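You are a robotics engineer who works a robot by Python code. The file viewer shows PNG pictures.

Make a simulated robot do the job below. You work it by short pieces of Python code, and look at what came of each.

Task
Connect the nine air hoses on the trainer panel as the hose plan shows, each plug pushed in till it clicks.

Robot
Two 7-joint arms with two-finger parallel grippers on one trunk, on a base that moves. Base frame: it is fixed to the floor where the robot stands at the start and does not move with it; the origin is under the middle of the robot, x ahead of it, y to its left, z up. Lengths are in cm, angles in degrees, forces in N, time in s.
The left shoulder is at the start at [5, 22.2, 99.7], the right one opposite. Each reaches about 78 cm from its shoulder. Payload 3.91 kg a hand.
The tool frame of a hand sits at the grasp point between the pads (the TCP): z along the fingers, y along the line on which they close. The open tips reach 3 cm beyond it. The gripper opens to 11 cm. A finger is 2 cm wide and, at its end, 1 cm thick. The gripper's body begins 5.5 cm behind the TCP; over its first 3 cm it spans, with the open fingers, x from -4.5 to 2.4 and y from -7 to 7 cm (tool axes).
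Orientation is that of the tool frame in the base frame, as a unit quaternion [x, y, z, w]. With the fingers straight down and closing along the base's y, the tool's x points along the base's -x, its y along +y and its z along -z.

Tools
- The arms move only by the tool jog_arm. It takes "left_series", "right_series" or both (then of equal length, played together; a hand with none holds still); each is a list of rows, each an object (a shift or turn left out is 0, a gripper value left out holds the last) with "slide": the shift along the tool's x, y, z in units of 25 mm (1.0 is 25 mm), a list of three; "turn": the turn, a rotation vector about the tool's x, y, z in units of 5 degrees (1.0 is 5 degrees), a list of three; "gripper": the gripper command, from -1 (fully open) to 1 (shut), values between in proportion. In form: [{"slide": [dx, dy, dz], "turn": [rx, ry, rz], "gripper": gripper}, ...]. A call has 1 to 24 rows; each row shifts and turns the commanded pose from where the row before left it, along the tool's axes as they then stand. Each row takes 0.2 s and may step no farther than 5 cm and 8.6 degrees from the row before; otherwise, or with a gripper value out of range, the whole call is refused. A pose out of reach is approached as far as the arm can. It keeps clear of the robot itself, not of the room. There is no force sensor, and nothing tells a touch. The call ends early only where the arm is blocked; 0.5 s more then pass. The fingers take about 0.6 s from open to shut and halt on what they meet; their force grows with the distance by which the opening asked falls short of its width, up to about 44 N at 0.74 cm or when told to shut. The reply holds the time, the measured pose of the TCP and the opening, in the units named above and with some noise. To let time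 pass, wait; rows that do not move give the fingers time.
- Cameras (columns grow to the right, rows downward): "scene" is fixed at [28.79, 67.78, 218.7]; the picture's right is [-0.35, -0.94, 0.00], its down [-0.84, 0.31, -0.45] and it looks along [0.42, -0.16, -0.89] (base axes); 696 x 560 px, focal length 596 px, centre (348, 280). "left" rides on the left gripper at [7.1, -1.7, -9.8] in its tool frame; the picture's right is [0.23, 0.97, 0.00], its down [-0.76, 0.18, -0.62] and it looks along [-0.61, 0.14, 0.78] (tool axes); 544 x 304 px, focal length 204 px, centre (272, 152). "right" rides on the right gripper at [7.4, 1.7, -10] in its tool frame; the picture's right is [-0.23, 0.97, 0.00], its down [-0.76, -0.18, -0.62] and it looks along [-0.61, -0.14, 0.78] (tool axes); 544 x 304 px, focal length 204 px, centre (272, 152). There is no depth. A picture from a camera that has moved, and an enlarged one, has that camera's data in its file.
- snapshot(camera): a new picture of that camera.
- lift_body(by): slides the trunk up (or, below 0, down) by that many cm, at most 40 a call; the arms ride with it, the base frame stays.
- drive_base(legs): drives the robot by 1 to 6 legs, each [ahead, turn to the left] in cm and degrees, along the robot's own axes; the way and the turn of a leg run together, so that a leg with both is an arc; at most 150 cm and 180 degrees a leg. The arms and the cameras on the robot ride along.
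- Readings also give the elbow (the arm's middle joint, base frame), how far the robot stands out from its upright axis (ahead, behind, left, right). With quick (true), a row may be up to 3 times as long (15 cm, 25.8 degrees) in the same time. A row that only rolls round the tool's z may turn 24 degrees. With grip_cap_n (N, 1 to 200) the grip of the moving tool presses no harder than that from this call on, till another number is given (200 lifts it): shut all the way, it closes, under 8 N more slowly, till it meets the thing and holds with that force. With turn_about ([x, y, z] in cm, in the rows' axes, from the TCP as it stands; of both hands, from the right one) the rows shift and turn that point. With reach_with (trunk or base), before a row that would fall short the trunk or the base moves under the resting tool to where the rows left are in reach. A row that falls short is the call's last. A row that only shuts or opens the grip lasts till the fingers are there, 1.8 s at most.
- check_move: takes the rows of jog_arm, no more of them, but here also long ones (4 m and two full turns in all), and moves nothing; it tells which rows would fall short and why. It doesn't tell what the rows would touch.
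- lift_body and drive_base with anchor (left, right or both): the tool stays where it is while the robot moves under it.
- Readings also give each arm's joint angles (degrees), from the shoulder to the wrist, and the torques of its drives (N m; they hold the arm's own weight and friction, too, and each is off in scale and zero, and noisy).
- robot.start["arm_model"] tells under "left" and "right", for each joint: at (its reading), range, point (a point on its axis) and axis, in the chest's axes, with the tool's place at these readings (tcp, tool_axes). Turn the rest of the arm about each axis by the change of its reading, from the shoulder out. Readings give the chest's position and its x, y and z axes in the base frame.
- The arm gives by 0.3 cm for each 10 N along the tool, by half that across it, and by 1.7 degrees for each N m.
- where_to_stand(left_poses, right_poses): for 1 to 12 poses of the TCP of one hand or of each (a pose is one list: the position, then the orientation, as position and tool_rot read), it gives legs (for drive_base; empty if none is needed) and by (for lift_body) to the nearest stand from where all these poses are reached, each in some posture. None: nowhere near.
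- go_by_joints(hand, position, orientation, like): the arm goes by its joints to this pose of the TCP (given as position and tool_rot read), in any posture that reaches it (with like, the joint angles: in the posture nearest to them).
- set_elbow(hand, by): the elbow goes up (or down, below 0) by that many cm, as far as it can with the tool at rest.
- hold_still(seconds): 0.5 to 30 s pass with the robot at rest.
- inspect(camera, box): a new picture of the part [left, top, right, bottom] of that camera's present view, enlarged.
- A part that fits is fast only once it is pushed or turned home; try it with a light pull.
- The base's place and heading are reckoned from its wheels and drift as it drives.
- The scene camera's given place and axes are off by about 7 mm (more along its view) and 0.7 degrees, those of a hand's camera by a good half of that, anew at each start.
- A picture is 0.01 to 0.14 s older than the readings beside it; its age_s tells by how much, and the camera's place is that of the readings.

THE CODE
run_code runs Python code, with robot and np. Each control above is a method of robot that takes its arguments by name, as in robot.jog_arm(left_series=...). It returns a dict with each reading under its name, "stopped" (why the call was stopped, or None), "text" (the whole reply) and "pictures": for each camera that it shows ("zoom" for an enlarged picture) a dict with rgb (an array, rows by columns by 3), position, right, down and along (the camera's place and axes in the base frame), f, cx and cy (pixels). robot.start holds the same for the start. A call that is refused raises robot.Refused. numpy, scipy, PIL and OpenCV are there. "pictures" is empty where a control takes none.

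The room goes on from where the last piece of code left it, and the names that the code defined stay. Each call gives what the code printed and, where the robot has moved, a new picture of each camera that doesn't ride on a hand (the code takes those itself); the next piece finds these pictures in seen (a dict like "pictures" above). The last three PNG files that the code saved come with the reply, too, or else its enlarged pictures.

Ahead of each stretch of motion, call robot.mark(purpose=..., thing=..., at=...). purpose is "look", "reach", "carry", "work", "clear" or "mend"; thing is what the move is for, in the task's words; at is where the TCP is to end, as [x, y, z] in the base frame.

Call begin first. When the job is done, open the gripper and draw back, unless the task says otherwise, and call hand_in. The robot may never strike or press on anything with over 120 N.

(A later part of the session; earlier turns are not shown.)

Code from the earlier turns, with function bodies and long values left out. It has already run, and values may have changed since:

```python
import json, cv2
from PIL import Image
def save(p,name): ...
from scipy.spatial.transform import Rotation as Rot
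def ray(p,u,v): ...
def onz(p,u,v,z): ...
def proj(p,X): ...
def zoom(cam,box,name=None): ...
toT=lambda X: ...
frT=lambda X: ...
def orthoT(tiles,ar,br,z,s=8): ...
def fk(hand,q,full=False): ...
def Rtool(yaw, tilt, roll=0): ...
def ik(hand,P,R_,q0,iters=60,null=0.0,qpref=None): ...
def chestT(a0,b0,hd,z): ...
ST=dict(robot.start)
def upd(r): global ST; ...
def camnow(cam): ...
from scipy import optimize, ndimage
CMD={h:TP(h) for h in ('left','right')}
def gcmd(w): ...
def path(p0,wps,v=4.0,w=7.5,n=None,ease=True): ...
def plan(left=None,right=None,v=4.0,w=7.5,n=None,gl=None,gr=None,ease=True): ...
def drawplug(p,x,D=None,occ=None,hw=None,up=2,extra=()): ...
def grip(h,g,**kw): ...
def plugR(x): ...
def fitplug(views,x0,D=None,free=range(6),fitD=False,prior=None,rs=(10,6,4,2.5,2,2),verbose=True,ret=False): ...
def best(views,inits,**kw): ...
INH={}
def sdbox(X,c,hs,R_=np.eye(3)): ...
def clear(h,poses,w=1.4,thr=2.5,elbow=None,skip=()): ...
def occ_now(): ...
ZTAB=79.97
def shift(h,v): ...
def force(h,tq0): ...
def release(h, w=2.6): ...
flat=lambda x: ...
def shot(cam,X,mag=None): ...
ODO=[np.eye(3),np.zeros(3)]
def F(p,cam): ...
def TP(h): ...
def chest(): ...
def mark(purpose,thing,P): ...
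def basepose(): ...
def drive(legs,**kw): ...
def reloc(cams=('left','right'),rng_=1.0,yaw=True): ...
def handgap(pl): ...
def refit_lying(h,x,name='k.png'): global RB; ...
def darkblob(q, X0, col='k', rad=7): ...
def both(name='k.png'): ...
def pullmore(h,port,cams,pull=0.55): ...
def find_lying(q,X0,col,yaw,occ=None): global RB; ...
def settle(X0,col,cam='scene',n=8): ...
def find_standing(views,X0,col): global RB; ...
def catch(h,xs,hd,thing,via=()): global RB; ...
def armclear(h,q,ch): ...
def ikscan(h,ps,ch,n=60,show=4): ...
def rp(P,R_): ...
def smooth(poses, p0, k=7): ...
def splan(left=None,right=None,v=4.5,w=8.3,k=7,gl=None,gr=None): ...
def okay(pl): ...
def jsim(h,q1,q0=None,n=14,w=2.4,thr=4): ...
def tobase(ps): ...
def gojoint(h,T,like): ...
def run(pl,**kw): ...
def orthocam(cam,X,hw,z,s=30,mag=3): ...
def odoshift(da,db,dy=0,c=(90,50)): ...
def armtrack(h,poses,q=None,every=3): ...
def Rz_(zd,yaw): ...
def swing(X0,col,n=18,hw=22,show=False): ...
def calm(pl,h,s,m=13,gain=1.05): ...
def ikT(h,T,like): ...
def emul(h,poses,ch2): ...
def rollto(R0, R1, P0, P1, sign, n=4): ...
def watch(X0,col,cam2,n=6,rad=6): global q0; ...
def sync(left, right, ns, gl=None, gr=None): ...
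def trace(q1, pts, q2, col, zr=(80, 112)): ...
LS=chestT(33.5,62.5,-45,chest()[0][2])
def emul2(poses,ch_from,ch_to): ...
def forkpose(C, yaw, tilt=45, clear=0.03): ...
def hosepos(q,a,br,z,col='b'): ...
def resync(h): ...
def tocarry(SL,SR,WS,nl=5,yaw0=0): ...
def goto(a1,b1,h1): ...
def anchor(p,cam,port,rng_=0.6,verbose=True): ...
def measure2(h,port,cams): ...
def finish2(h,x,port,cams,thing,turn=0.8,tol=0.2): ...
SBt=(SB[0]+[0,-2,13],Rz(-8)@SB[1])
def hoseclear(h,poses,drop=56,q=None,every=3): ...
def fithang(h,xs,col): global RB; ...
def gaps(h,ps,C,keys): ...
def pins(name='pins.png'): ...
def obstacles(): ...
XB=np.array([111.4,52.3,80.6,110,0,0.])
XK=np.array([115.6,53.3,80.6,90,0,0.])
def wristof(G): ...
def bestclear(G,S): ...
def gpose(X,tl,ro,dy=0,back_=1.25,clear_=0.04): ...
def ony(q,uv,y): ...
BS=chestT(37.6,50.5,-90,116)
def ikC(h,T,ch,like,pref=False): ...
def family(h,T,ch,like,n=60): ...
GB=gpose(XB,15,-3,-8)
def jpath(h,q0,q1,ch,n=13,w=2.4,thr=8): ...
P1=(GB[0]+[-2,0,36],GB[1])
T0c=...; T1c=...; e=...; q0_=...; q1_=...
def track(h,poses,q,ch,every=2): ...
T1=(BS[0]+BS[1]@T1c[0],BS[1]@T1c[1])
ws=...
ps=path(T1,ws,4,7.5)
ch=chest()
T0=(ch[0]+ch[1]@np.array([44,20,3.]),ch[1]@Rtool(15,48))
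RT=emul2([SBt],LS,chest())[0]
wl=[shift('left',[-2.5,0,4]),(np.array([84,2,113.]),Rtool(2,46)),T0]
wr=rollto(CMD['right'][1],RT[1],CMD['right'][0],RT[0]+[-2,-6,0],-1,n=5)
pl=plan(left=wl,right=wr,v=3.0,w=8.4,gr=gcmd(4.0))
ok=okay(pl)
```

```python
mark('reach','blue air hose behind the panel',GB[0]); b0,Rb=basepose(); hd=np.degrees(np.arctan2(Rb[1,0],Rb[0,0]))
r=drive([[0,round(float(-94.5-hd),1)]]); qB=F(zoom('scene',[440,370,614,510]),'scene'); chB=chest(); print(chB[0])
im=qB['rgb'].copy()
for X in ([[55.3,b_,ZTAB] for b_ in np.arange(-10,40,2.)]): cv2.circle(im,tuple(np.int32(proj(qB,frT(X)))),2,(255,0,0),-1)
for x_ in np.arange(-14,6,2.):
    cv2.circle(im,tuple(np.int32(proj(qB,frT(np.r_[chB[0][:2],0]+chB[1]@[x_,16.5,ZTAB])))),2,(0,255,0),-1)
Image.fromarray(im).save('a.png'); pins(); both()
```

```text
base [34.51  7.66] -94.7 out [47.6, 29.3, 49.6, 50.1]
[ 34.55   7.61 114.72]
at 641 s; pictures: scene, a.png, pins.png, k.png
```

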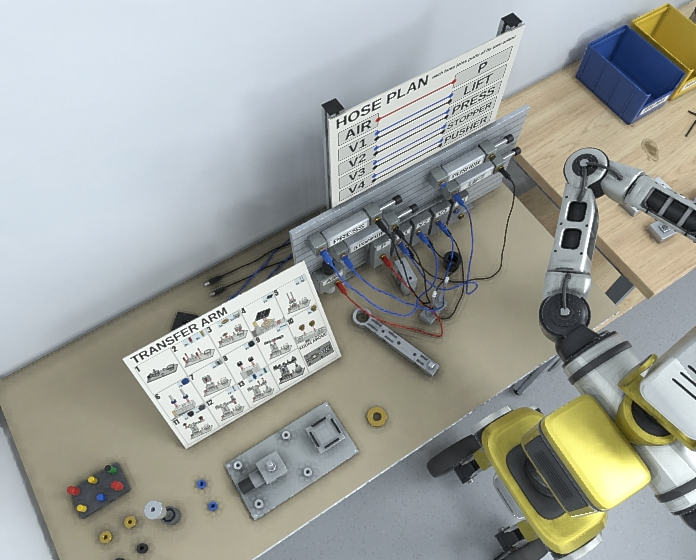

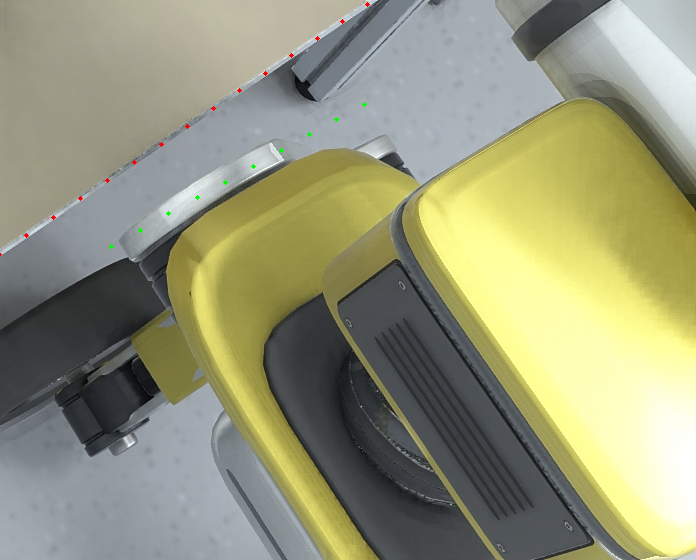

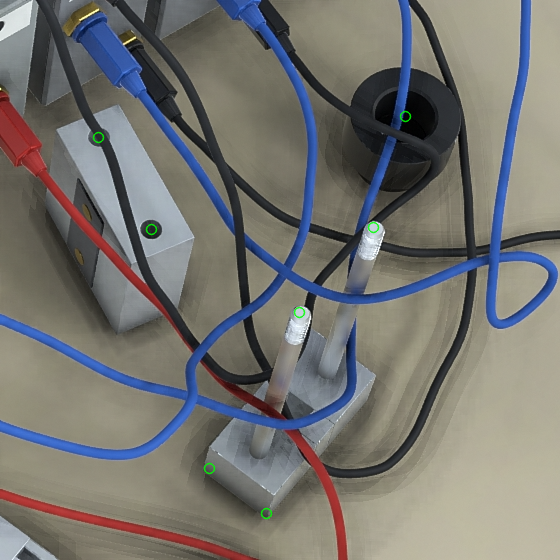

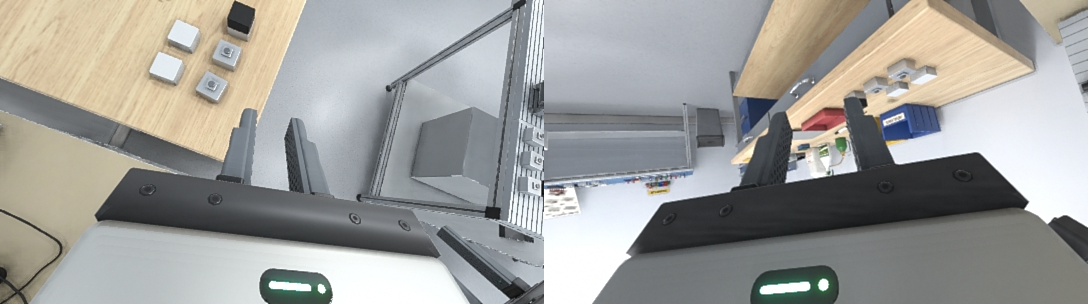

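```python
def hipgap(name='a.png'):
    ch=chest(); X=np.r_[ch[0][:2],0]+ch[1]@[-6,17,ZTAB]; q=shot('scene',X); im=q['rgb'].copy()
    for b_ in np.arange(X[1]-14,X[1]+14,2.): cv2.circle(im,tuple(np.int32(proj(q,frT([55.3,b_,ZTAB])))),2,(255,0,0),-1)
    for x_ in np.arange(-14,6,2.): cv2.circle(im,tuple(np.int32(proj(q,frT(np.r_[ch[0][:2],0]+ch[1]@[x_,17,ZTAB])))),2,(0,255,0),-1)
    Image.fromarray(im).save(name)
r=drive([[-24,0]]); print(r['stopped']); hipgap(); both()
```

```text
base [36.62 31.74] -95.1 out [47.6, 29.3, 49.6, 50.1]
None
at 643 s; pictures: scene, a.png, k.png
```

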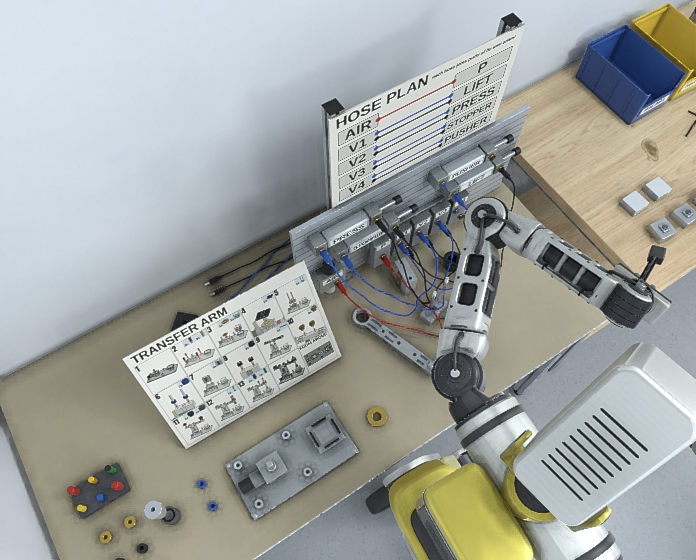

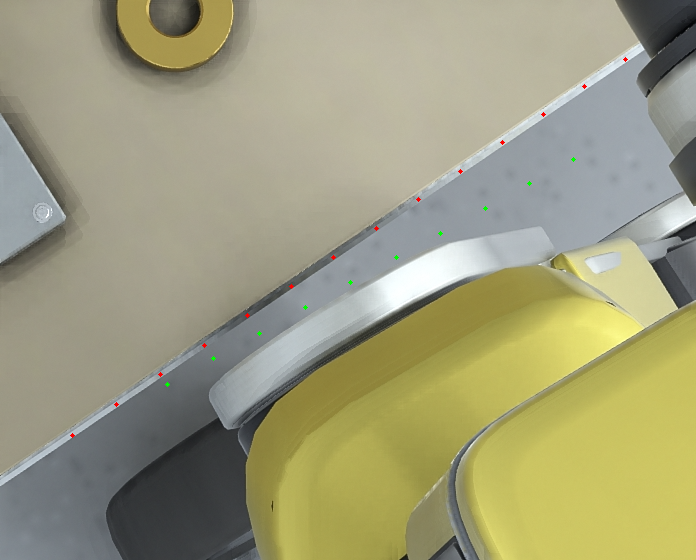

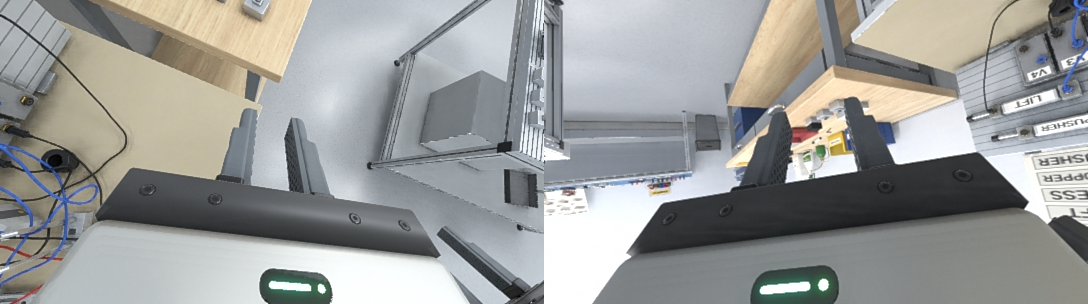

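```python
import copy
ODOk=copy.deepcopy(ODO); reloc(rng_=2.0); reloc(); b0,Rb=basepose(); print(b0,np.degrees(np.arctan2(Rb[1,0],Rb[0,0]))); hipgap()
```

```text
reloc [('l', 'V4k'), ('r', 'V4b'), ('r', 'V4k'), ('r', 'PUSHk')] [0.77 1.51] 0.32 [ 0.02 -0.03  0.01 -0.02  0.04 -0.02] rms 0.26
reloc [('l', 'V4k'), ('r', 'V4b'), ('r', 'V4k'), ('r', 'PUSHk')] [-0.05  0.  ] 0.17 [ 0.02 -0.03  0.01 -0.02  0.03 -0.02] rms 0.15
[37.11 32.74  0.  ] -94.6472663493982
at 643 s; pictures: a.png
```

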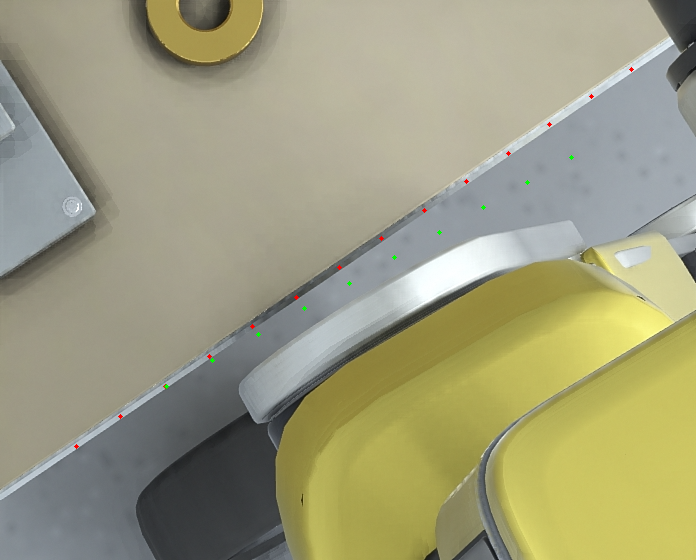

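```python
r=drive([[-17.8,4.7]]); print(r['stopped'],chest()[0]); hipgap(); reloc(rng_=1.2); b0,Rb=basepose(); print(b0,np.degrees(np.arctan2(Rb[1,0],Rb[0,0]))); both()
```

```text
base [37.69 50.99] -90.1 out [47.6, 29.3, 49.6, 50.1]
None [ 37.93  50.65 114.92]
reloc [('l', 'V4k'), ('r', 'V4b'), ('r', 'V4k'), ('r', 'PUSHb'), ('r', 'PUSHk')] [-0.02  0.2 ] 0.41 [ 0.02  0.09  0.   -0.02 -0.09  0.09] rms 0.41
[37.34 50.75  0.  ] -89.73720576488348
at 645 s; pictures: scene, a.png, k.png
```

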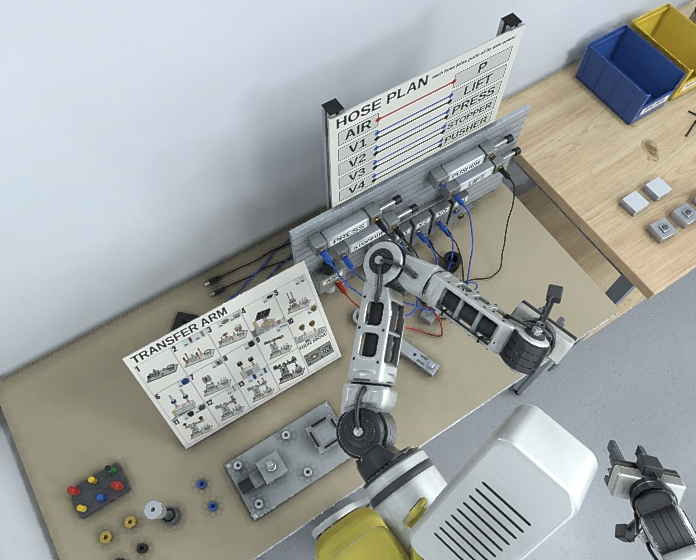

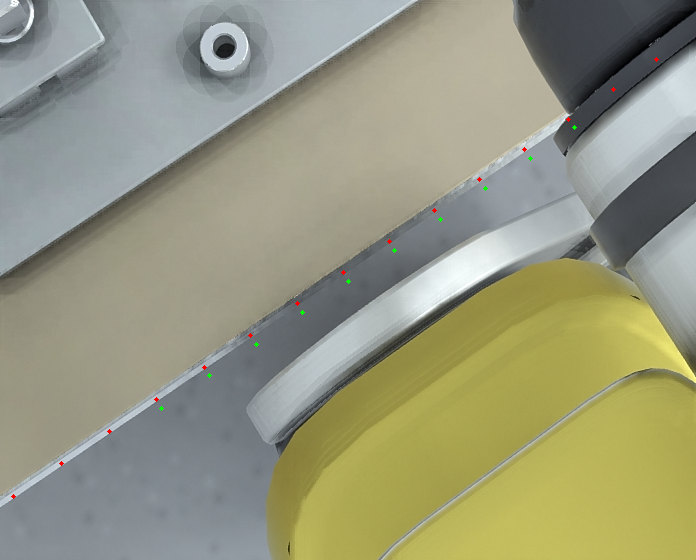

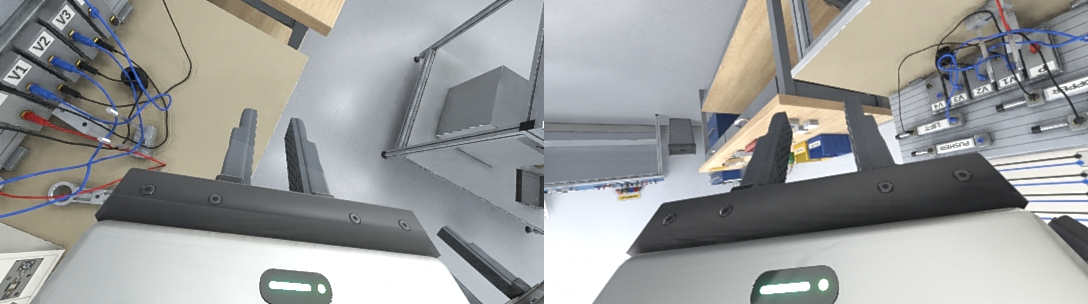

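```python
ch=chest(); qn=np.array(ST['left_joint angles']); print(qn,ch[0])
for T1,like in (((np.array([78,22,124.]),Rz_([.55,-.25,-.78],-20)),[10,125,20,122,100,-93,-70.]),((np.array([90,36,124.]),Rz_([.7,0,-.7],15)),[30,130,0,125,100,-93,-70.])):
    q1_,e=ikC('left',T1,ch,like); print(np.round(q1_),e); ps=jpath('left',qn,q1_,ch,n=8)
```

```text
[ 110.9   48.6  -77.7  124.5   68.6 -103.9  -96.8] [ 37.58  50.42 114.92]
[  20.  126.   19.  123.  104. -105.  -80.] 1.0626505723207687e-06
   [ 58.   6. 118.] dev 0 [ 0.2 -0.7 -0.7] (15.3, 'plugPRESSb', array([ 81.,  26., 123.]))
   [ 63.   7. 116.] dev 4 [ 0.1 -0.6 -0.8] (8.8, 'plugPRESSb', array([ 85.,  29., 118.]))
   [ 70.  10. 114.] dev 8 [ 0.1 -0.5 -0.8] (5.4, 'plugPRESSb', array([ 88.,  34., 115.]))
   [ 76.  13. 113.] dev 10 [ 0.1 -0.5 -0.9] (7.4, 'panel', array([ 89.,  40., 115.]))
   [ 80.  17. 114.] dev 10 [ 0.2 -0.4 -0.9] (8.8, 'sheet', array([ 90.,  45., 117.]))
   [ 82.  20. 117.] dev 8 [ 0.3 -0.3 -0.9] (12.8, 'sheet', array([ 89.,  49., 121.]))
   [ 81.  22. 121.] dev 5 [ 0.4 -0.3 -0.8] (18.6, 'sheet', array([ 87.,  51., 127.]))
   [ 78.  22. 124.] dev 0 [ 0.6 -0.3 -0.8] (20.8, 'plate', array([ 83.,  50., 133.]))
left clear: {}
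[  57.  140.  -23.  127.   91. -107.  -74.] 1.5841906089677497e-05
   [ 58.   6. 118.] dev 0 [ 0.2 -0.7 -0.7] (15.3, 'plugPRESSb', array([ 81.,  26., 123.]))
   [ 65.   7. 116.] dev 5 [ 0.2 -0.6 -0.8] (9.3, 'plugPRESSb', array([ 85.,  31., 119.]))
   [ 73.  10. 115.] dev 9 [ 0.2 -0.5 -0.8] (6.9, 'plugPRESSb', array([ 88.,  36., 117.]))
   [ 79.  14. 114.] dev 11 [ 0.3 -0.5 -0.8] (8.1, 'sheet', array([ 90.,  43., 116.]))
   [ 85.  20. 114.] dev 12 [ 0.4 -0.4 -0.9] (9.0, 'sheet', array([ 89.,  50., 117.]))
   [ 89.  26. 116.] dev 10 [ 0.5 -0.3 -0.8] (12.3, 'sheet', array([ 87.,  56., 120.]))
   [ 90.  32. 119.] dev 6 [ 0.6 -0.1 -0.8] (17.6, 'sheet', array([ 84.,  60., 124.]))
   [ 90.  36. 124.] dev 0 [ 0.7 -0.  -0.7] (20.8, 'plate', array([ 79.,  63., 129.]))
left clear: {'finger-panel': (7.7, 5), 'finger-plugPRESSb': (6.91, 5)}
at 645 s; pictures: none, as the robot has not moved
```

```python
T1=(np.array([79,22,127.]),Rz_([.62,-.25,-.72],-20)); q1_,e=ikC('left',T1,ch,[22,130,19,122,104,-105,-80.]); print(np.round(q1_),e); ps=jpath('left',qn,q1_,ch,n=6)
if min(p[0][2] for p in ps)>113.2:
    r=gojoint('left',T1,q1_)
    ws=[(np.array([93,38,122.]),Rz_([.65,0,-.75],22)),(np.array([106,48,115.]),Rz_([.35,.15,-.92],70)),(GB[0]+[-1,0,23],GB[1])]
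    pl=plan(left=ws,v=3.5,w=7.5,gl=gcmd(2.4)); print(len(pl['left'][0]),okay(pl)); track('left',pl['left'][0],np.array(ST['left_joint angles']),chest()); clear('left',pl['left'][0],2.4,7)
```

```text
[  20.  131.   19.  120.  102. -105.  -85.] 5.023313942191957e-05
   [ 58.   6. 118.] dev 0 [ 0.2 -0.7 -0.7] (15.3, 'plugPRESSb', array([ 81.,  26., 123.]))
   [ 67.   8. 115.] dev 7 [ 0.1 -0.6 -0.8] (6.7, 'plugPRESSb', array([ 86.,  32., 117.]))
   [ 76.  12. 114.] dev 12 [ 0.2 -0.5 -0.9] (7.3, 'panel', array([ 89.,  40., 115.]))
   [ 83.  18. 116.] dev 12 [ 0.3 -0.4 -0.9] (10.1, 'sheet', array([ 89.,  48., 118.]))
   [ 84.  22. 121.] dev 7 [ 0.5 -0.3 -0.8] (17.7, 'sheet', array([ 87.,  52., 126.]))
   [ 79.  22. 127.] dev 0 [ 0.6 -0.3 -0.7] (20.8, 'plate', array([ 82.,  51., 134.]))
left clear: {}
None [ 79.11  21.97 127.07] [  20.  131.   19.  120.  102. -106.  -85.] [ 81.39  51.01 134.39] [ 37.59  50.45 114.9 ]
19 True
   0 [ 80.  23. 127.] [  23.  128.   17.  121.  100. -109.  -83.] 0.0 (20.8, 'plate', array([ 83.,  51., 133.]))
   2 [ 84.  28. 125.] [  40.  123.    2.  125.   94. -115.  -77.] 0.0 (20.8, 'plate', array([ 85.,  55., 129.]))
   4 [ 89.  33. 124.] [  58.  127.  -17.  126.   90. -115.  -75.] 0.0 (19.2, 'sheet', array([ 84.,  59., 126.]))
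   6 [ 93.  38. 122.] [  70.  132.  -31.  125.   84. -114.  -74.] 0.0 (18.1, 'sheet', array([ 82.,  63., 123.]))
   8 [ 97.  41. 120.] [  73.  136.  -41.  118.   82. -110.  -70.] 0.0 (17.5, 'plan', array([ 81.,  65., 122.]))
   10 [101.  44. 118.] [  73.  138.  -49.  109.   82. -106.  -66.] 0.0 (14.8, 'plan', array([ 81.,  66., 122.]))
   12 [105.  47. 116.] [  72.  138.  -55.   97.   83. -103.  -63.] 0.0 (14.3, 'plan', array([ 81.,  65., 122.]))
   14 [107.  49. 113.] [  69.  135.  -61.   86.   84. -102.  -57.] 0.0 (13.9, 'plan', array([ 82.,  64., 123.]))
   16 [109.  50. 109.] [  66.  129.  -66.   75.   87. -102.  -50.] 0.0 (11.1, 'wall', array([ 84.,  61., 123.]))
   18 [111.  50. 106.] [  65.  124.  -70.   63.   90. -103.  -48.] 0.0 (7.5, 'wall', array([ 86.,  59., 122.]))
left clear: {'finger-panel': (5.94, 9), 'body-wall': (5.9, 18)}
at 649 s; pictures: scene
```

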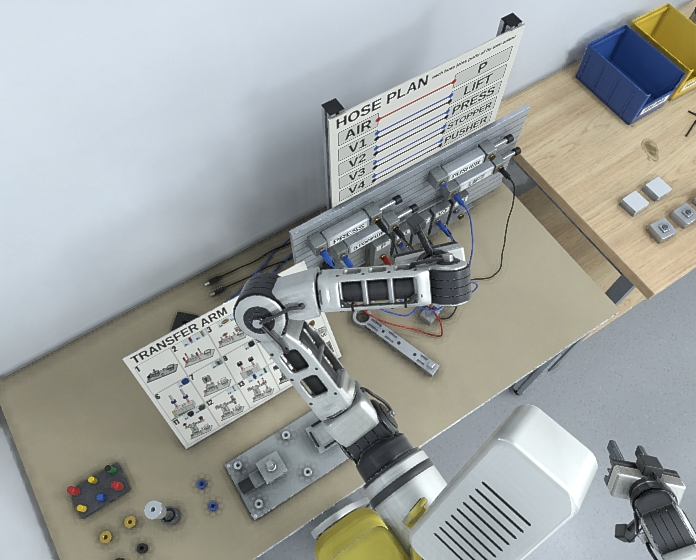

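```python
r=run(pl); print(armclear('left',np.array(ST['left_joint angles']),chest()),chest()[0]); save(camnow('left'),'l.png')
qL=F(camnow('left'),'left'); qS=F(zoom('scene',[110,230,330,407],'a.png'),'scene')
```

```text
left err [-0.   -0.   -0.15] [-0.01  0.21 -0.25] open 2.44 q [  65.  123.  -70.   63.   90. -103.  -48.] elb [ 88.  55. 122.]
(7.4, 'wall', array([ 86.,  59., 122.])) [ 37.55  50.44 114.98]
at 653 s; pictures: scene, l.png, a.png
```

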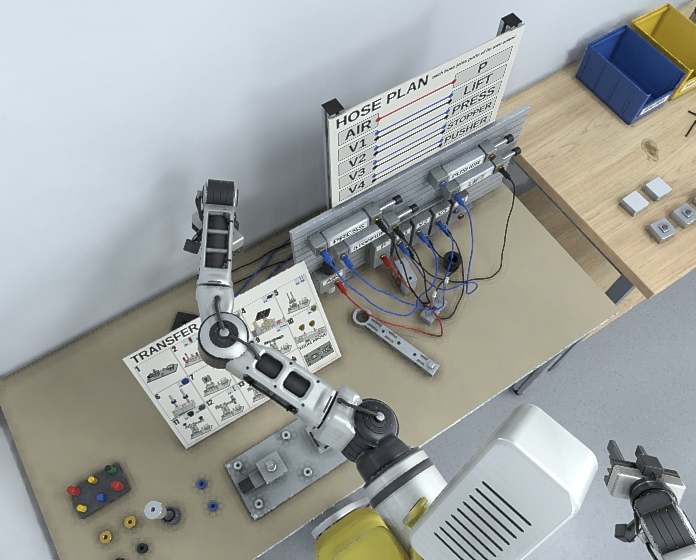

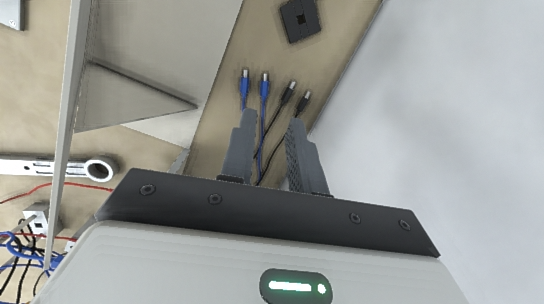

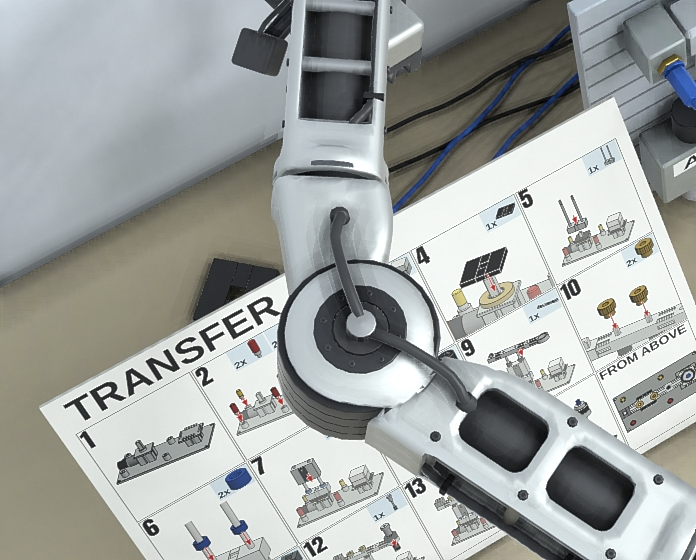

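```python
RB=np.eye(3); occ=occ_now()
for nm,X in (('BB1',XB),('KB',XK)):
    x_=find_lying(shot('left',X[:3]-plugR(X)[:,0],6),X[:2]-1.25*plugR(X)[:2,0],'b' if nm=='BB1' else 'k',X[3],occ); print(nm,x_-X); globals()['f'+nm]=x_
qe=F(zoom('left',[0,0,180,100],'b.png'),'left'); qe2=F(zoom('left',[0,120,180,220],'c.png'),'left')
Image.fromarray(orthoT([qL,shot('left',[111,50,80],2.5)],(98,124),(36,70),80.1,24)).save('k.png')
```

```text
best [111.64  52.78  80.6  110.45  -0.02  -5.35] d [-0.35  0.94 -0.  ] scores [np.float64(28.2), np.float64(11.0), np.float64(10.0)]
BB1 [ 0.24  0.48  0.    0.45 -0.02 -5.35]
best [116.41  53.53  80.6   87.48   0.    30.02] d [0.04 1.   0.  ] scores [np.float64(22.6), np.float64(8.9), np.float64(8.9)]
KB [ 0.81  0.23 -0.   -2.52  0.   30.02]
at 653 s; pictures: b.png, c.png, k.png
```

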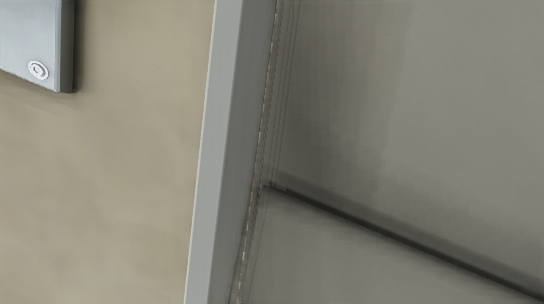

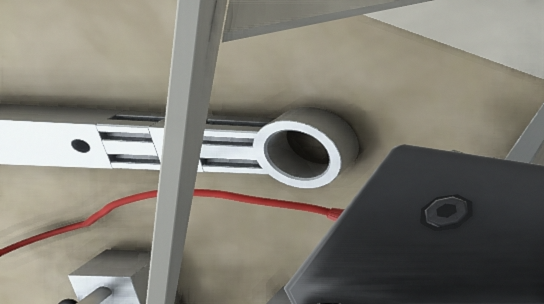

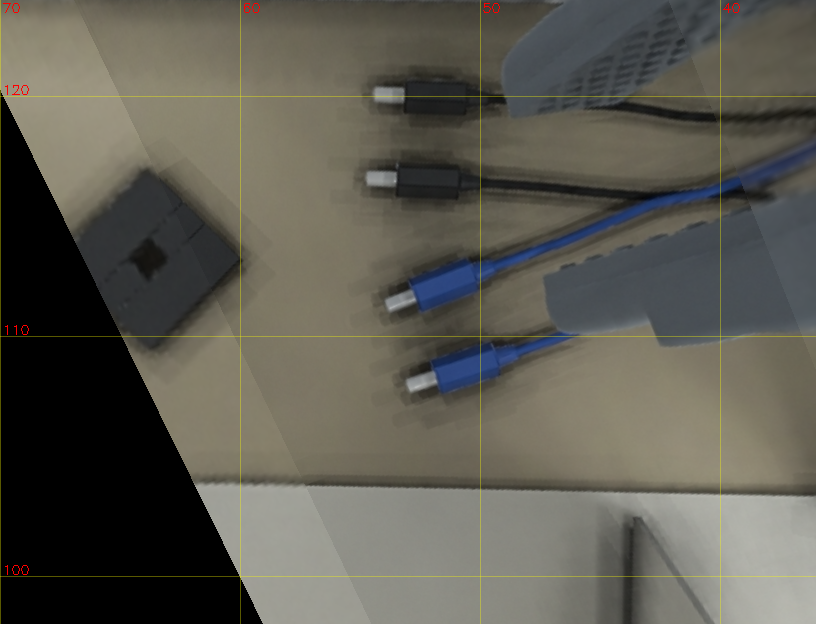

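```python
odoshift(-0.85,-0.15); print(chest()[0]); fBB1=fBB1+[-0.85,-0.15,0,0,0,0]; fKB=fKB+[-0.85,-0.15,0,0,0,0]
pe=zoom('left',[0,0,180,100]); qe=F(pe,'left'); qe2=F(zoom('left',[0,120,180,220]),'left'); qs=F(zoom('scene',[240,240,356,333],'a.png'),'scene')
def pl_az(q,uv):
    o,d=ray(q,*uv); return toT(o),toT(d)
def meet(r1,r2):
    A_=np.array([[r1[1][0],-r2[1][0]],[r1[1][2],-r2[1][2]]]); t=np.linalg.solve(A_,(r2[0]-r1[0])[[0,2]]); return np.round(r1[0]+t[0]*r1[1],2),np.round(r2[0]+t[1]*r2[1],2)
g=qs['rgb'].astype(float).mean(2)
for u in (60,200,340):
    col=g[:,u]; v=np.argmax(col>205); print(u,v,col[v-8:v+3].round()); print([meet(pl_az(qs,(u+.5,v)),pl_az(q_,uv)) for q_,uv in ((qe,(201,150)),(qe,(228,150)),(qe2,(163,150)),(qe2,(183,150)))])
```

```text
[ 36.7   50.29 114.98]
60 300 [117. 113. 111. 148. 192. 186. 181. 178. 221. 250. 245.]
[(array([ 98.58,  48.18, 106.31]), array([ 98.58,  51.33, 106.31])), (array([ 98.74,  48.15, 105.99]), array([ 98.74,  51.42, 105.99])), (array([ 98.52,  48.2 , 106.43]), array([ 98.52,  44.38, 106.43])), (array([ 98.66,  48.17, 106.15]), array([ 98.66,  44.26, 106.15]))]
200 224 [ 66.  64.  60. 125. 184. 176. 172. 169. 213. 251. 245.]
[(array([ 98.55,  42.55, 106.27]), array([ 98.55,  51.32, 106.27])), (array([ 98.71,  42.5 , 105.95]), array([ 98.71,  51.41, 105.95])), (array([ 98.49,  42.57, 106.39]), array([ 98.49,  44.34, 106.39])), (array([ 98.63,  42.53, 106.11]), array([ 98.63,  44.23, 106.11]))]
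340 148 [112. 144. 161. 164. 164. 158. 156. 152. 209. 251. 244.]
[(array([ 98.53,  36.79, 106.22]), array([ 98.53,  51.31, 106.22])), (array([ 98.68,  36.72, 105.91]), array([ 98.68,  51.4 , 105.91])), (array([ 98.46,  36.82, 106.35]), array([ 98.46,  44.31, 106.35])), (array([ 98.6 ,  36.76, 106.07]), array([ 98.6 ,  44.19, 106.07]))]
at 653 s; pictures: a.png
```

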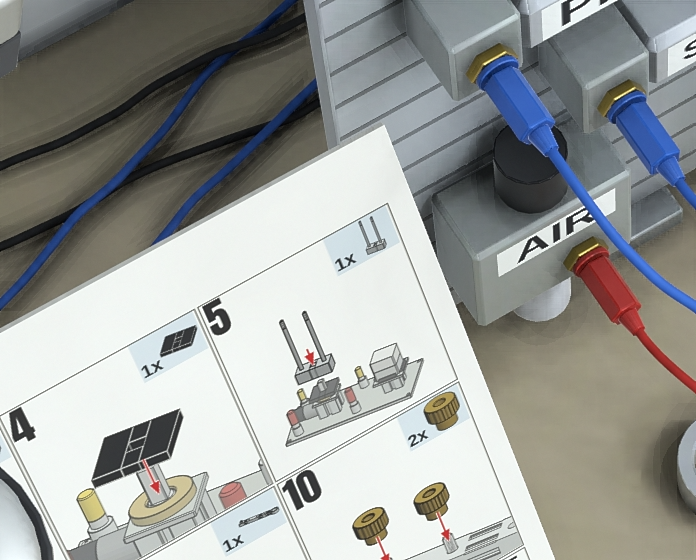

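```python
_obs4=obstacles
def obstacles():
    O=_obs4(); Rs=Rot.from_euler('y',29.9,degrees=True).as_matrix()
    O['sheet']=lambda X:np.minimum(sdbox(X,[91.15,55.8,93.1],[0.22,21,15.1],Rs),sdbox(X,[93.3,55.8,80],[9.8,21,0.5])); return O
O=obstacles(); ch=chest(); S=ch[0]+ch[1]@[5,22.2,0]; print(S)
for nm,X in (('BB1',fBB1),('KB',fKB)):
    X=X*[1,1,1,1,0,0]
    for tl in (10,15):
        print(nm,tl,[(ro,dy,[round(bestclear(gpose(X,tl,ro,dy),S+[0,0,dz])[0],1) for dz in (0,3,6)]) for ro,dy in ((0,0),(0,-6),(-4,-6),(-8,-6),(-12,-6),(-8,0))])
```

```text
[ 58.93  45.43 114.98]
BB1 10 [(0, 0, [-0.2, -0.1, -0.2]), (0, -6, [-0.2, 0.0, -0.1]), (-4, -6, [-0.1, 0.1, 0.2]), (-8, -6, [-0.4, -0.2, -0.0]), (-12, -6, [-0.9, -0.7, -0.5]), (-8, 0, [-0.3, -0.0, 0.1])]
BB1 15 [(0, 0, [-0.6, -0.6, -0.9]), (0, -6, [-0.5, -0.3, -0.5]), (-4, -6, [-0.3, -0.1, -0.1]), (-8, -6, [-0.5, -0.3, -0.2]), (-12, -6, [-0.9, -0.7, -0.6]), (-8, 0, [-0.4, -0.2, -0.1])]
KB 10 [(0, 0, [-2.0, -9, -9]), (0, -6, [-1.5, -2.1, -9]), (-4, -6, [-0.5, -0.4, -0.8]), (-8, -6, [-0.2, 0.0, -0.0]), (-12, -6, [-0.3, -0.1, -0.0]), (-8, 0, [-0.2, -0.1, -0.1])]
KB 15 [(0, 0, [-2.1, -9, -9]), (0, -6, [-1.5, -1.9, -9]), (-4, -6, [-0.6, -0.5, -0.8]), (-8, -6, [-0.3, -0.2, -0.2]), (-12, -6, [-0.5, -0.3, -0.2]), (-8, 0, [-0.4, -0.3, -0.4])]
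at 653 s; pictures: none, as the robot has not moved
```

```python
xb=fBB1*[1,1,1,1,0,0]; GB=gpose(xb,15,-4,-5); print(GB[0])
def sheetgap(q=None):
    q=np.array(ST['left_joint angles']) if q is None else q; ch=chest(); P,R_,pts,ax=fk('left',q,True); W=pts@ch[1].T+ch[0]; off=TP('left')[0]-(ch[1]@P+ch[0]) if q is None else 0
    return round(float(obstacles()['sheet'](np.linspace(W[5],W[3],60)).min()),2),np.round(W[3],1),np.round(W[5],1)
pl=plan(left=[(GB[0]+[0,0,9],GB[1])],v=3.0,gl=gcmd(2.2)); ok=okay(pl); track('left',pl['left'][0],np.array(ST['left_joint angles']),chest())
if ok:
    r=run(pl); print(sheetgap())
    r=upd(robot.set_elbow(hand='left',by=8)); print(r['text'][-300:] if r['stopped'] else '',np.round(ST['left_joint angles']),sheetgap(),TP('left')[0]-CMD['left'][0])
    x1=refit_lying('left',xb); print(x1-xb); track('left',path(CMD['left'],[GB],2,7.5),np.array(ST['left_joint angles']),chest(),every=1)
```

```text
[111.26  50.63  83.37]
   0 [110.  50. 105.] [  65.  123.  -73.   63.   91. -101.  -47.] 0.0 (8.2, 'wall', array([ 85.,  59., 122.]))
   2 [111.  50.  99.] [ 66. 122. -84.  64.  94. -91. -44.] 0.0 (7.7, 'wall', array([ 85.,  58., 121.]))
   4 [111.  51.  94.] [ 65. 119. -96.  62. 100. -80. -43.] 0.0 (4.9, 'sheet', array([ 86.,  57., 120.]))
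   5 [111.  51.  92.] [ 64. 117. -98.  61. 103. -77. -43.] 0.0 (4.2, 'sheet', array([ 86.,  56., 120.]))
left err [-0.02  0.03  0.22] [-0.28 -0.04 -0.11] open 2.24 q [ 78. 119. -99.  61.  92. -84. -42.] elb [ 89.  54. 117.]
(7.54, array([ 85.9,  57.9, 117.3]), array([111.3,  45.7, 110.8]))
 [ 26. 116. -94.  61. 136. -62. -52.] (10.05, array([ 86.5,  50.6, 124.7]), array([111.2,  45.7, 110.6])) [-0.01  0.06  0.21]
best [110.87  52.67  80.6  110.93  -0.    -5.61] d [-0.36  0.93 -0.  ] scores [np.float64(29.8)]
[ 0.09  0.04 -0.    0.48 -0.   -5.61]
   0 [111.  51.  91.] [ 34. 115. -96.  60. 129. -64. -49.] 0.0 (4.9, 'sheet', array([ 87.,  52., 123.]))
   1 [111.  51.  90.] [ 41. 113. -99.  59. 125. -64. -48.] 0.0 (3.5, 'sheet', array([ 87.,  52., 122.]))
   2 [111.  51.  88.] [  45.  111. -103.   58.  124.  -63.  -47.] 0.0 (2.1, 'sheet', array([ 87.,  52., 121.]))
   3 [111.  51.  86.] [  48.  109. -108.   57.  124.  -61.  -47.] 0.0 (0.9, 'sheet', array([ 88.,  52., 120.]))
   4 [111.  51.  84.] [  50.  107. -112.   55.  126.  -59.  -48.] 0.0 (-0.3, 'sheet', array([ 88.,  51., 118.]))
   5 [111.  51.  83.] [  51.  105. -115.   54.  127.  -58.  -48.] 0.0 (-0.9, 'sheet', array([ 88.,  51., 118.]))
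at 656 s; pictures: scene, k.png
```

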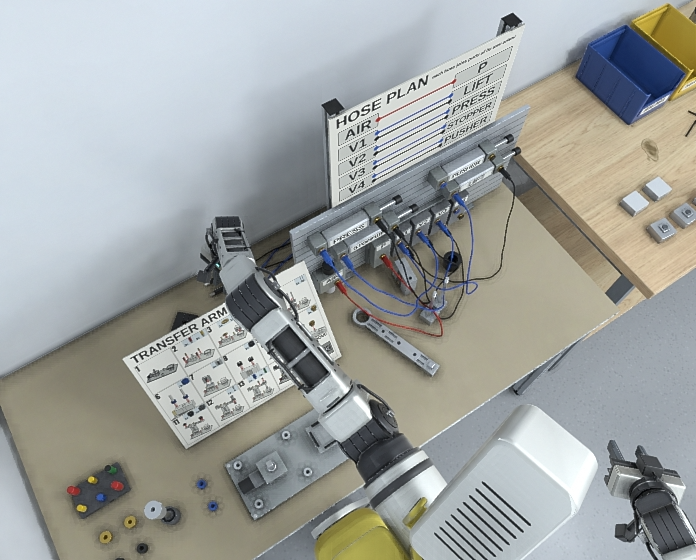

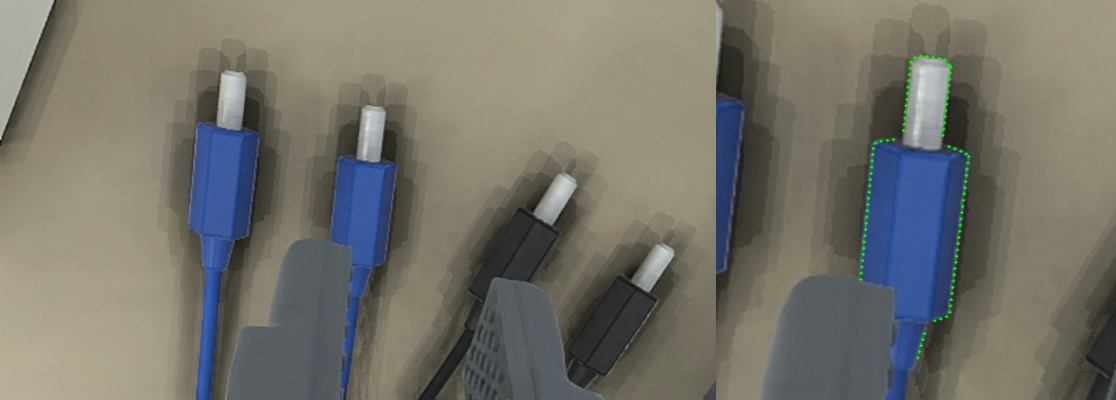

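```python
xb=np.array([110.83,52.65,80.6,110.8,0,0]); GB=gpose(xb,15,-4,-5)
r=run(plan(left=[(GB[0]+[0,0,3.3],GB[1])],v=2.2)); print(sheetgap())
r=upd(robot.set_elbow(hand='left',by=5)); print(np.round(ST['left_joint angles']),sheetgap(),TP('left')[0]-CMD['left'][0],chest()[0])
q=shot('left',xb[:3]-plugR(xb)[:,0],4); occ=occ_now(); x1=best([(q,occ)],[xb],prior=flat,rs=(16,12,8,5,3,2)); xf=fitplug([(q,occ)],x1,prior=lambda x:[x[4]/0.3],rs=(5,3,2,2),verbose=False,ret=True); print(xf[0],xf[2]); Image.fromarray(drawplug(q,xf[0],None,occ)).save('k.png')
track('left',path(CMD['left'],[GB],1.2,7.5),np.array(ST['left_joint angles']),chest(),every=1); zoom('scene',[170,200,344,340],'a.png')
```

```text
left err [0.16 0.04 0.05] [-0.13 -0.11  0.11] open 2.24 q [  29.  108. -101.   57.  138.  -57.  -52.] elb [ 90.  46. 121.]
(6.08, array([ 87.7,  49.6, 121. ]), array([111.4,  45.6, 104.9]))
[ 10. 108. -94.  57. 152. -54. -58.] (6.39, array([ 87.9,  46.9, 121.7]), array([111.4,  45.6, 105. ])) [0.16 0.01 0.07] [ 36.71  50.22 114.63]
best [110.76  52.57  80.6  110.89   0.03  -5.94] d [-0.36  0.93  0.  ] scores [np.float64(31.8)]
[110.78  52.55  80.49 110.96   0.04  -6.57] 32.45047250730915
   0 [111.  51.  86.] [ 21. 107. -98.  57. 145. -55. -54.] 0.0 (1.5, 'sheet', array([ 88.,  48., 121.]))
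   1 [111.  51.  85.] [  28.  106. -102.   56.  140.  -56.  -53.] 0.0 (0.7, 'sheet', array([ 88.,  49., 120.]))
   2 [111.  51.  84.] [  34.  105. -106.   54.  138.  -55.  -52.] 0.0 (-0.1, 'sheet', array([ 88.,  49., 119.]))
   3 [111.  51.  83.] [  37.  104. -109.   54.  137.  -56.  -51.] 0.0 (-0.6, 'sheet', array([ 88.,  49., 119.]))
at 659 s; pictures: scene, k.png, a.png
```

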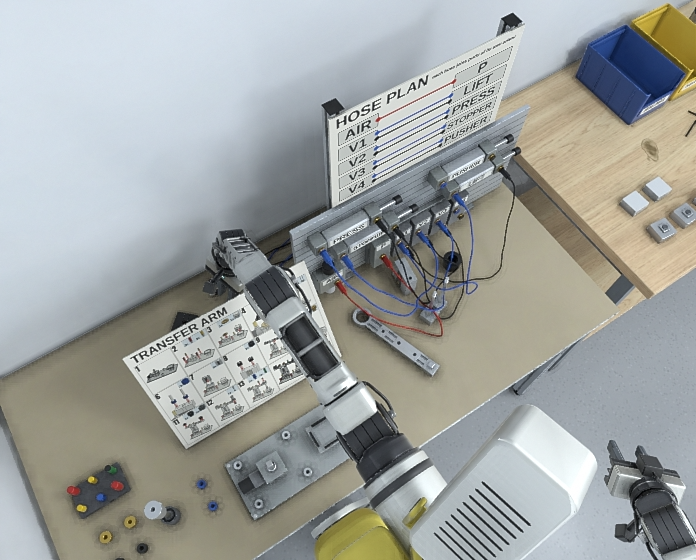

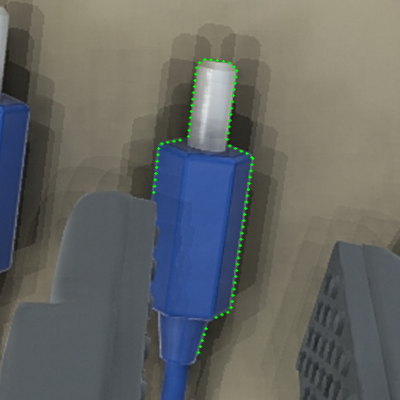

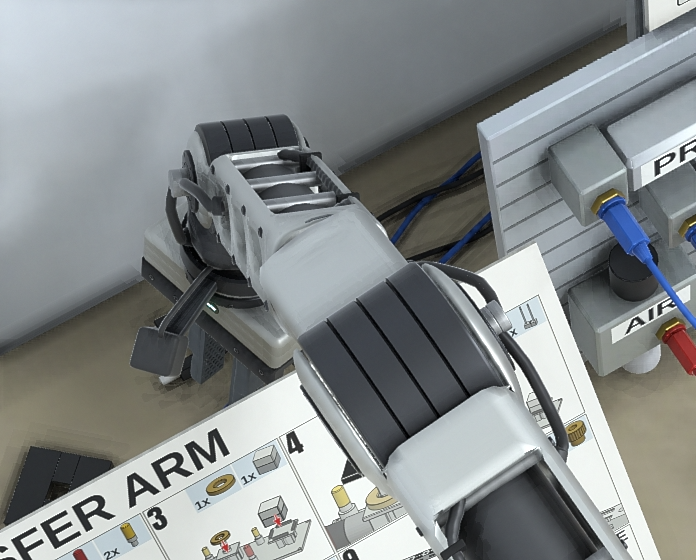

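```python
def sheetpos():
    q=F(zoom('scene',[110,330,226,423]),'scene'); g=q['rgb'].astype(float).mean(2); out=[]
    for u in (120,200,280):
        col=ndimage.gaussian_filter1d(g[:,u-2:u+3].mean(1),0.8); v=np.argmax(col>215); out.append(round(v-1+(215-col[v-1])/(col[v]-col[v-1]),1))
    return out
s0=sheetpos(); TQ=np.array(ST['left_joint torques'])
xb=np.array([110.66,52.55,80.6,110.9,0,0]); GB=gpose(xb,15,-4,-5,clear_=0.0)
r=run(plan(left=[GB],n=5)); print(sheetgap(),s0,sheetpos(),np.array(ST['left_joint torques'])-TQ,force('left',TQ))
q=shot('left',xb[:3]-plugR(xb)[:,0],3.5); occ=occ_now(); x1=best([(q,occ)],[xb+[0.1,0,0,0,0,0]],prior=flat,rs=(16,12,8,5,3,2)); xf=fitplug([(q,occ)],x1,prior=lambda x:[x[4]/0.3],rs=(5,3,2,2),verbose=False,ret=True); P,R_=TP('left'); print(xf[0],xf[2],R_.T@(xf[0][:3]-P)); Image.fromarray(np.hstack([cv2.resize(q['rgb'],(716,400)),drawplug(q,xf[0],None,occ)])).save('k.png')
```

```text
left err [-0.11  0.07  0.  ] [-0.28 -0.13  0.1 ] open 2.24 q [  19.  103. -100.   54.  148.  -52.  -55.] elb [ 91.  43. 120.]
(4.05, array([ 88.5,  47.4, 119.2]), array([111.3,  45.6, 101.6])) [np.float64(150.4), np.float64(107.1), np.float64(63.7)] [np.float64(150.4), np.float64(107.1), np.float64(63.6)] [-0.77  0.2   0.66  0.12  0.12  0.07 -0.08] [-0.02 -0.81  0.47]
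best [110.81  52.67  80.6  110.39  -0.01  -9.55] d [-0.35  0.94 -0.  ] scores [np.float64(29.3)]
[110.81  52.67  80.61 110.41  -0.02 -10.17] 29.776170856480146 [1.26 0.15 3.16]
at 660 s; pictures: scene, k.png
```

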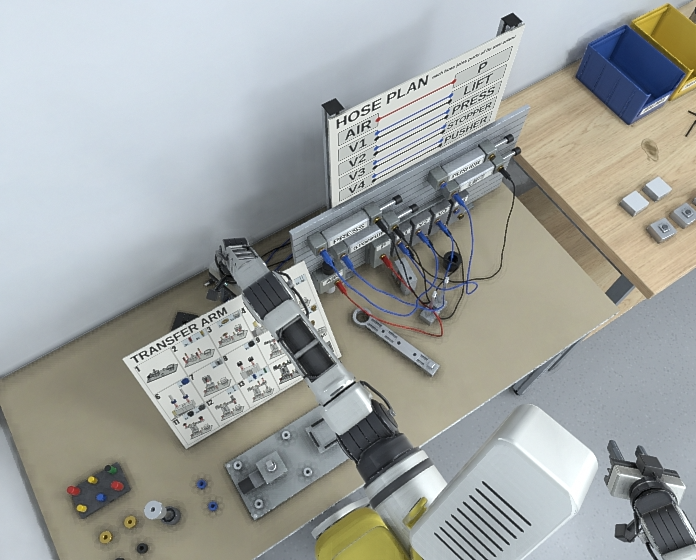

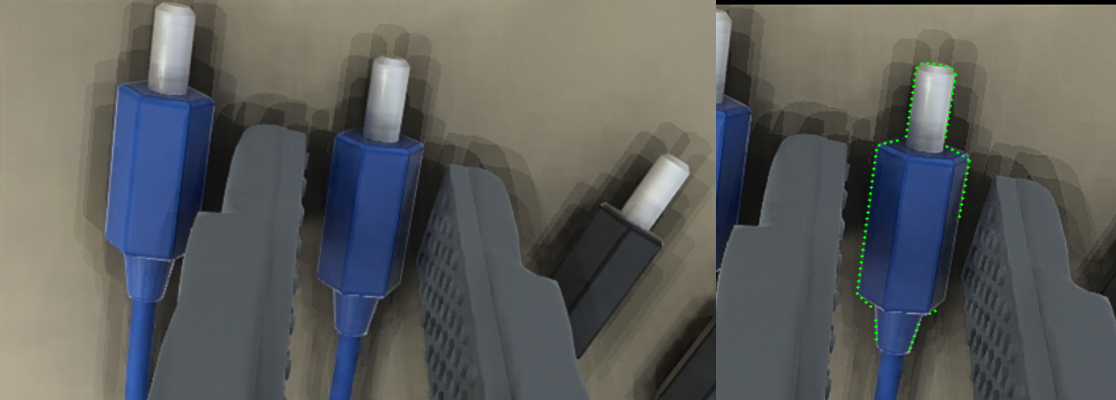

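```python
grip('left',1.0); t=np.radians(15); INH['left']=(np.array([1.26,0,3.16]),np.array([np.cos(t),0,np.sin(t)]))
G=CMD['left']; ws=[(G[0]+[0,0.5,6],G[1]),(np.array([110.5,60,98.]),Rtool(100,22,-10)),(np.array([109,66,108.]),Rtool(90,28,-20))]
pl=plan(left=ws,v=2.6); ok=okay(pl); track('left',pl['left'][0],np.array(ST['left_joint angles']),chest(),every=3); clear('left',pl['left'][0],1.4,4)
if ok:
    mark('carry','blue air hose',[108,53,140]); r=run(pl); print(sheetgap()); zoom('scene',[170,200,344,340],'a.png'); save(camnow('left'),'l.png')
```

```text
left opening 1.33
   0 [111.  51.  85.] [  26.  105. -102.   56.  142.  -54.  -53.] 0.0 (0.5, 'sheet', array([ 88.,  49., 120.]))
   3 [111.  53.  91.] [  41.  117. -100.   63.  123.  -63.  -48.] 0.0 (4.4, 'sheet', array([ 86.,  54., 124.]))
   6 [111.  58.  97.] [ 48. 128. -99.  69. 109. -68. -49.] 0.0 (7.1, 'sheet', array([ 84.,  58., 126.]))
   9 [110.  63. 103.] [ 49. 139. -95.  77.  99. -69. -51.] 0.0 (10.5, 'sheet', array([ 80.,  62., 129.]))
   12 [109.  66. 108.] [ 50. 147. -91.  83.  92. -69. -55.] 1.98 (13.1, 'sheet', array([ 77.,  64., 130.]))
left clear: {'finger-table': (1.24, 0)}
left err [-0.01  0.07 -0.08] [-0.25  0.01  0.14] open 1.33 q [  17.  144. -106.   82.  133.  -42.  -69.] elb [ 80.  50. 136.]
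(17.99, array([ 77.7,  53. , 136.6]), array([103.1,  57.3, 123.7]))
at 664 s; pictures: scene, a.png, l.png
```

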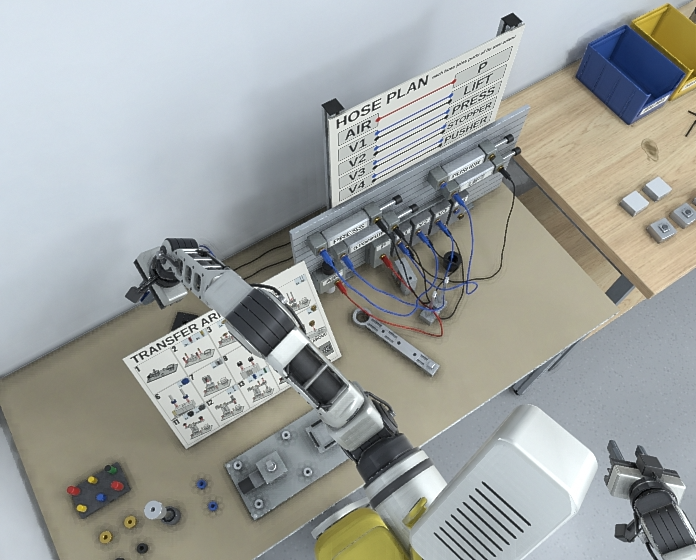

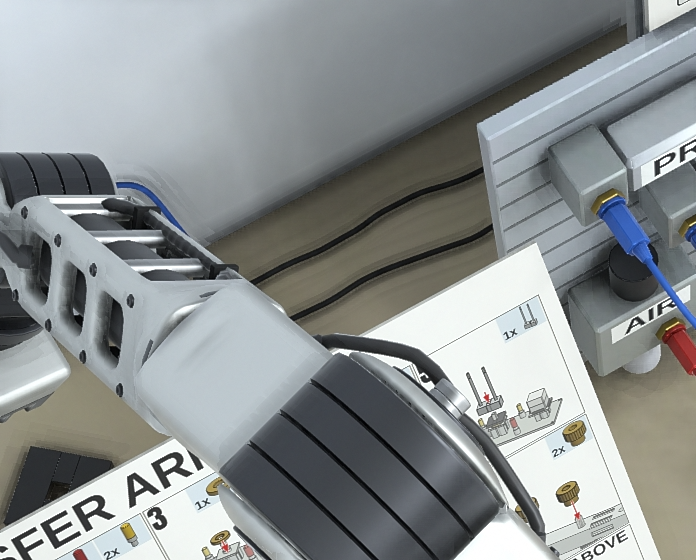

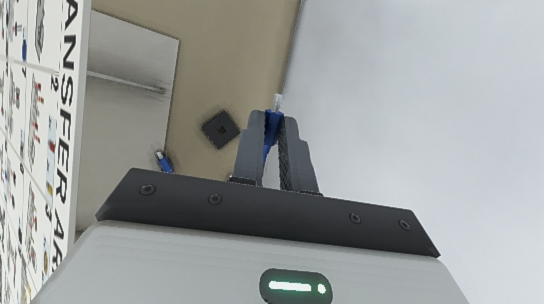

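```python
q=shot('left',[104,57,81],4); save(q,'l.png'); u=darkblob(q,np.array([104,57,81.]),'b',8); print(toT(onz(q,*u,81)))
ws=[(np.array([111,63,121.]),Rtool(45,52,-12)),(np.array([110.5,58,133.]),Rtool(12,72)),(np.array([109.5,57,145.]),Rtool(0,86))]
pl=plan(left=ws,v=2.4,w=7); ok=okay(pl); print(len(pl['left'][0]),ok); hoseclear('left',pl['left'][0],drop=20,every=3); clear('left',pl['left'][0],1.4,7)
```

```text
[103.67  56.07  81.  ]
18 left hand would fall short: row 4, 5, 6, 7, 8, 9, 10, 11, 12, 13, 14, 15, 16, 17 (row 4: joint 2, 5 at its end (1 is at the shoulder); short by 1.0 cm and 3.0 degrees; another posture of the arm reaches the last pose; with reach_with the robot looks for a place from which the rows are in reach)
18 False
   0 [109.  66. 109.] [  24.  147. -102.   83.  120.  -47.  -65.] 0.0 arm 22.5 blackpart 5.0
   3 [110.  64. 115.] [  14.  147. -100.   88.  120.  -38.  -79.] 7.68 arm 18.1 blackpart 11.0
   6 [111.  63. 121.] [  -5.  147. -109.   91.  159.  -19. -125.] 12.13 arm 15.0 sheet 11.7
   9 [111.  60. 128.] [  -4.  147. -108.  107.  164.   -6. -151.] 34.06 arm 10.4 sheet 11.7
   12 [110.  58. 134.] [ -11.  147. -115.  123.  164.  -35. -172.] 74.4 arm 16.6 wall 12.2
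   15 [110.  57. 141.] [ -10.  147. -119.  127.  164.  -27. -172.] 83.64 arm 19.6 wall 12.1
   17 [110.  57. 145.] [  42.  147.  -55.   92.  122.  -99. -172.] 67.1 arm 15.6 wall 12.0
left clear: {'body-sheet': (5.59, 0)}
at 664 s; pictures: scene, l.png
```

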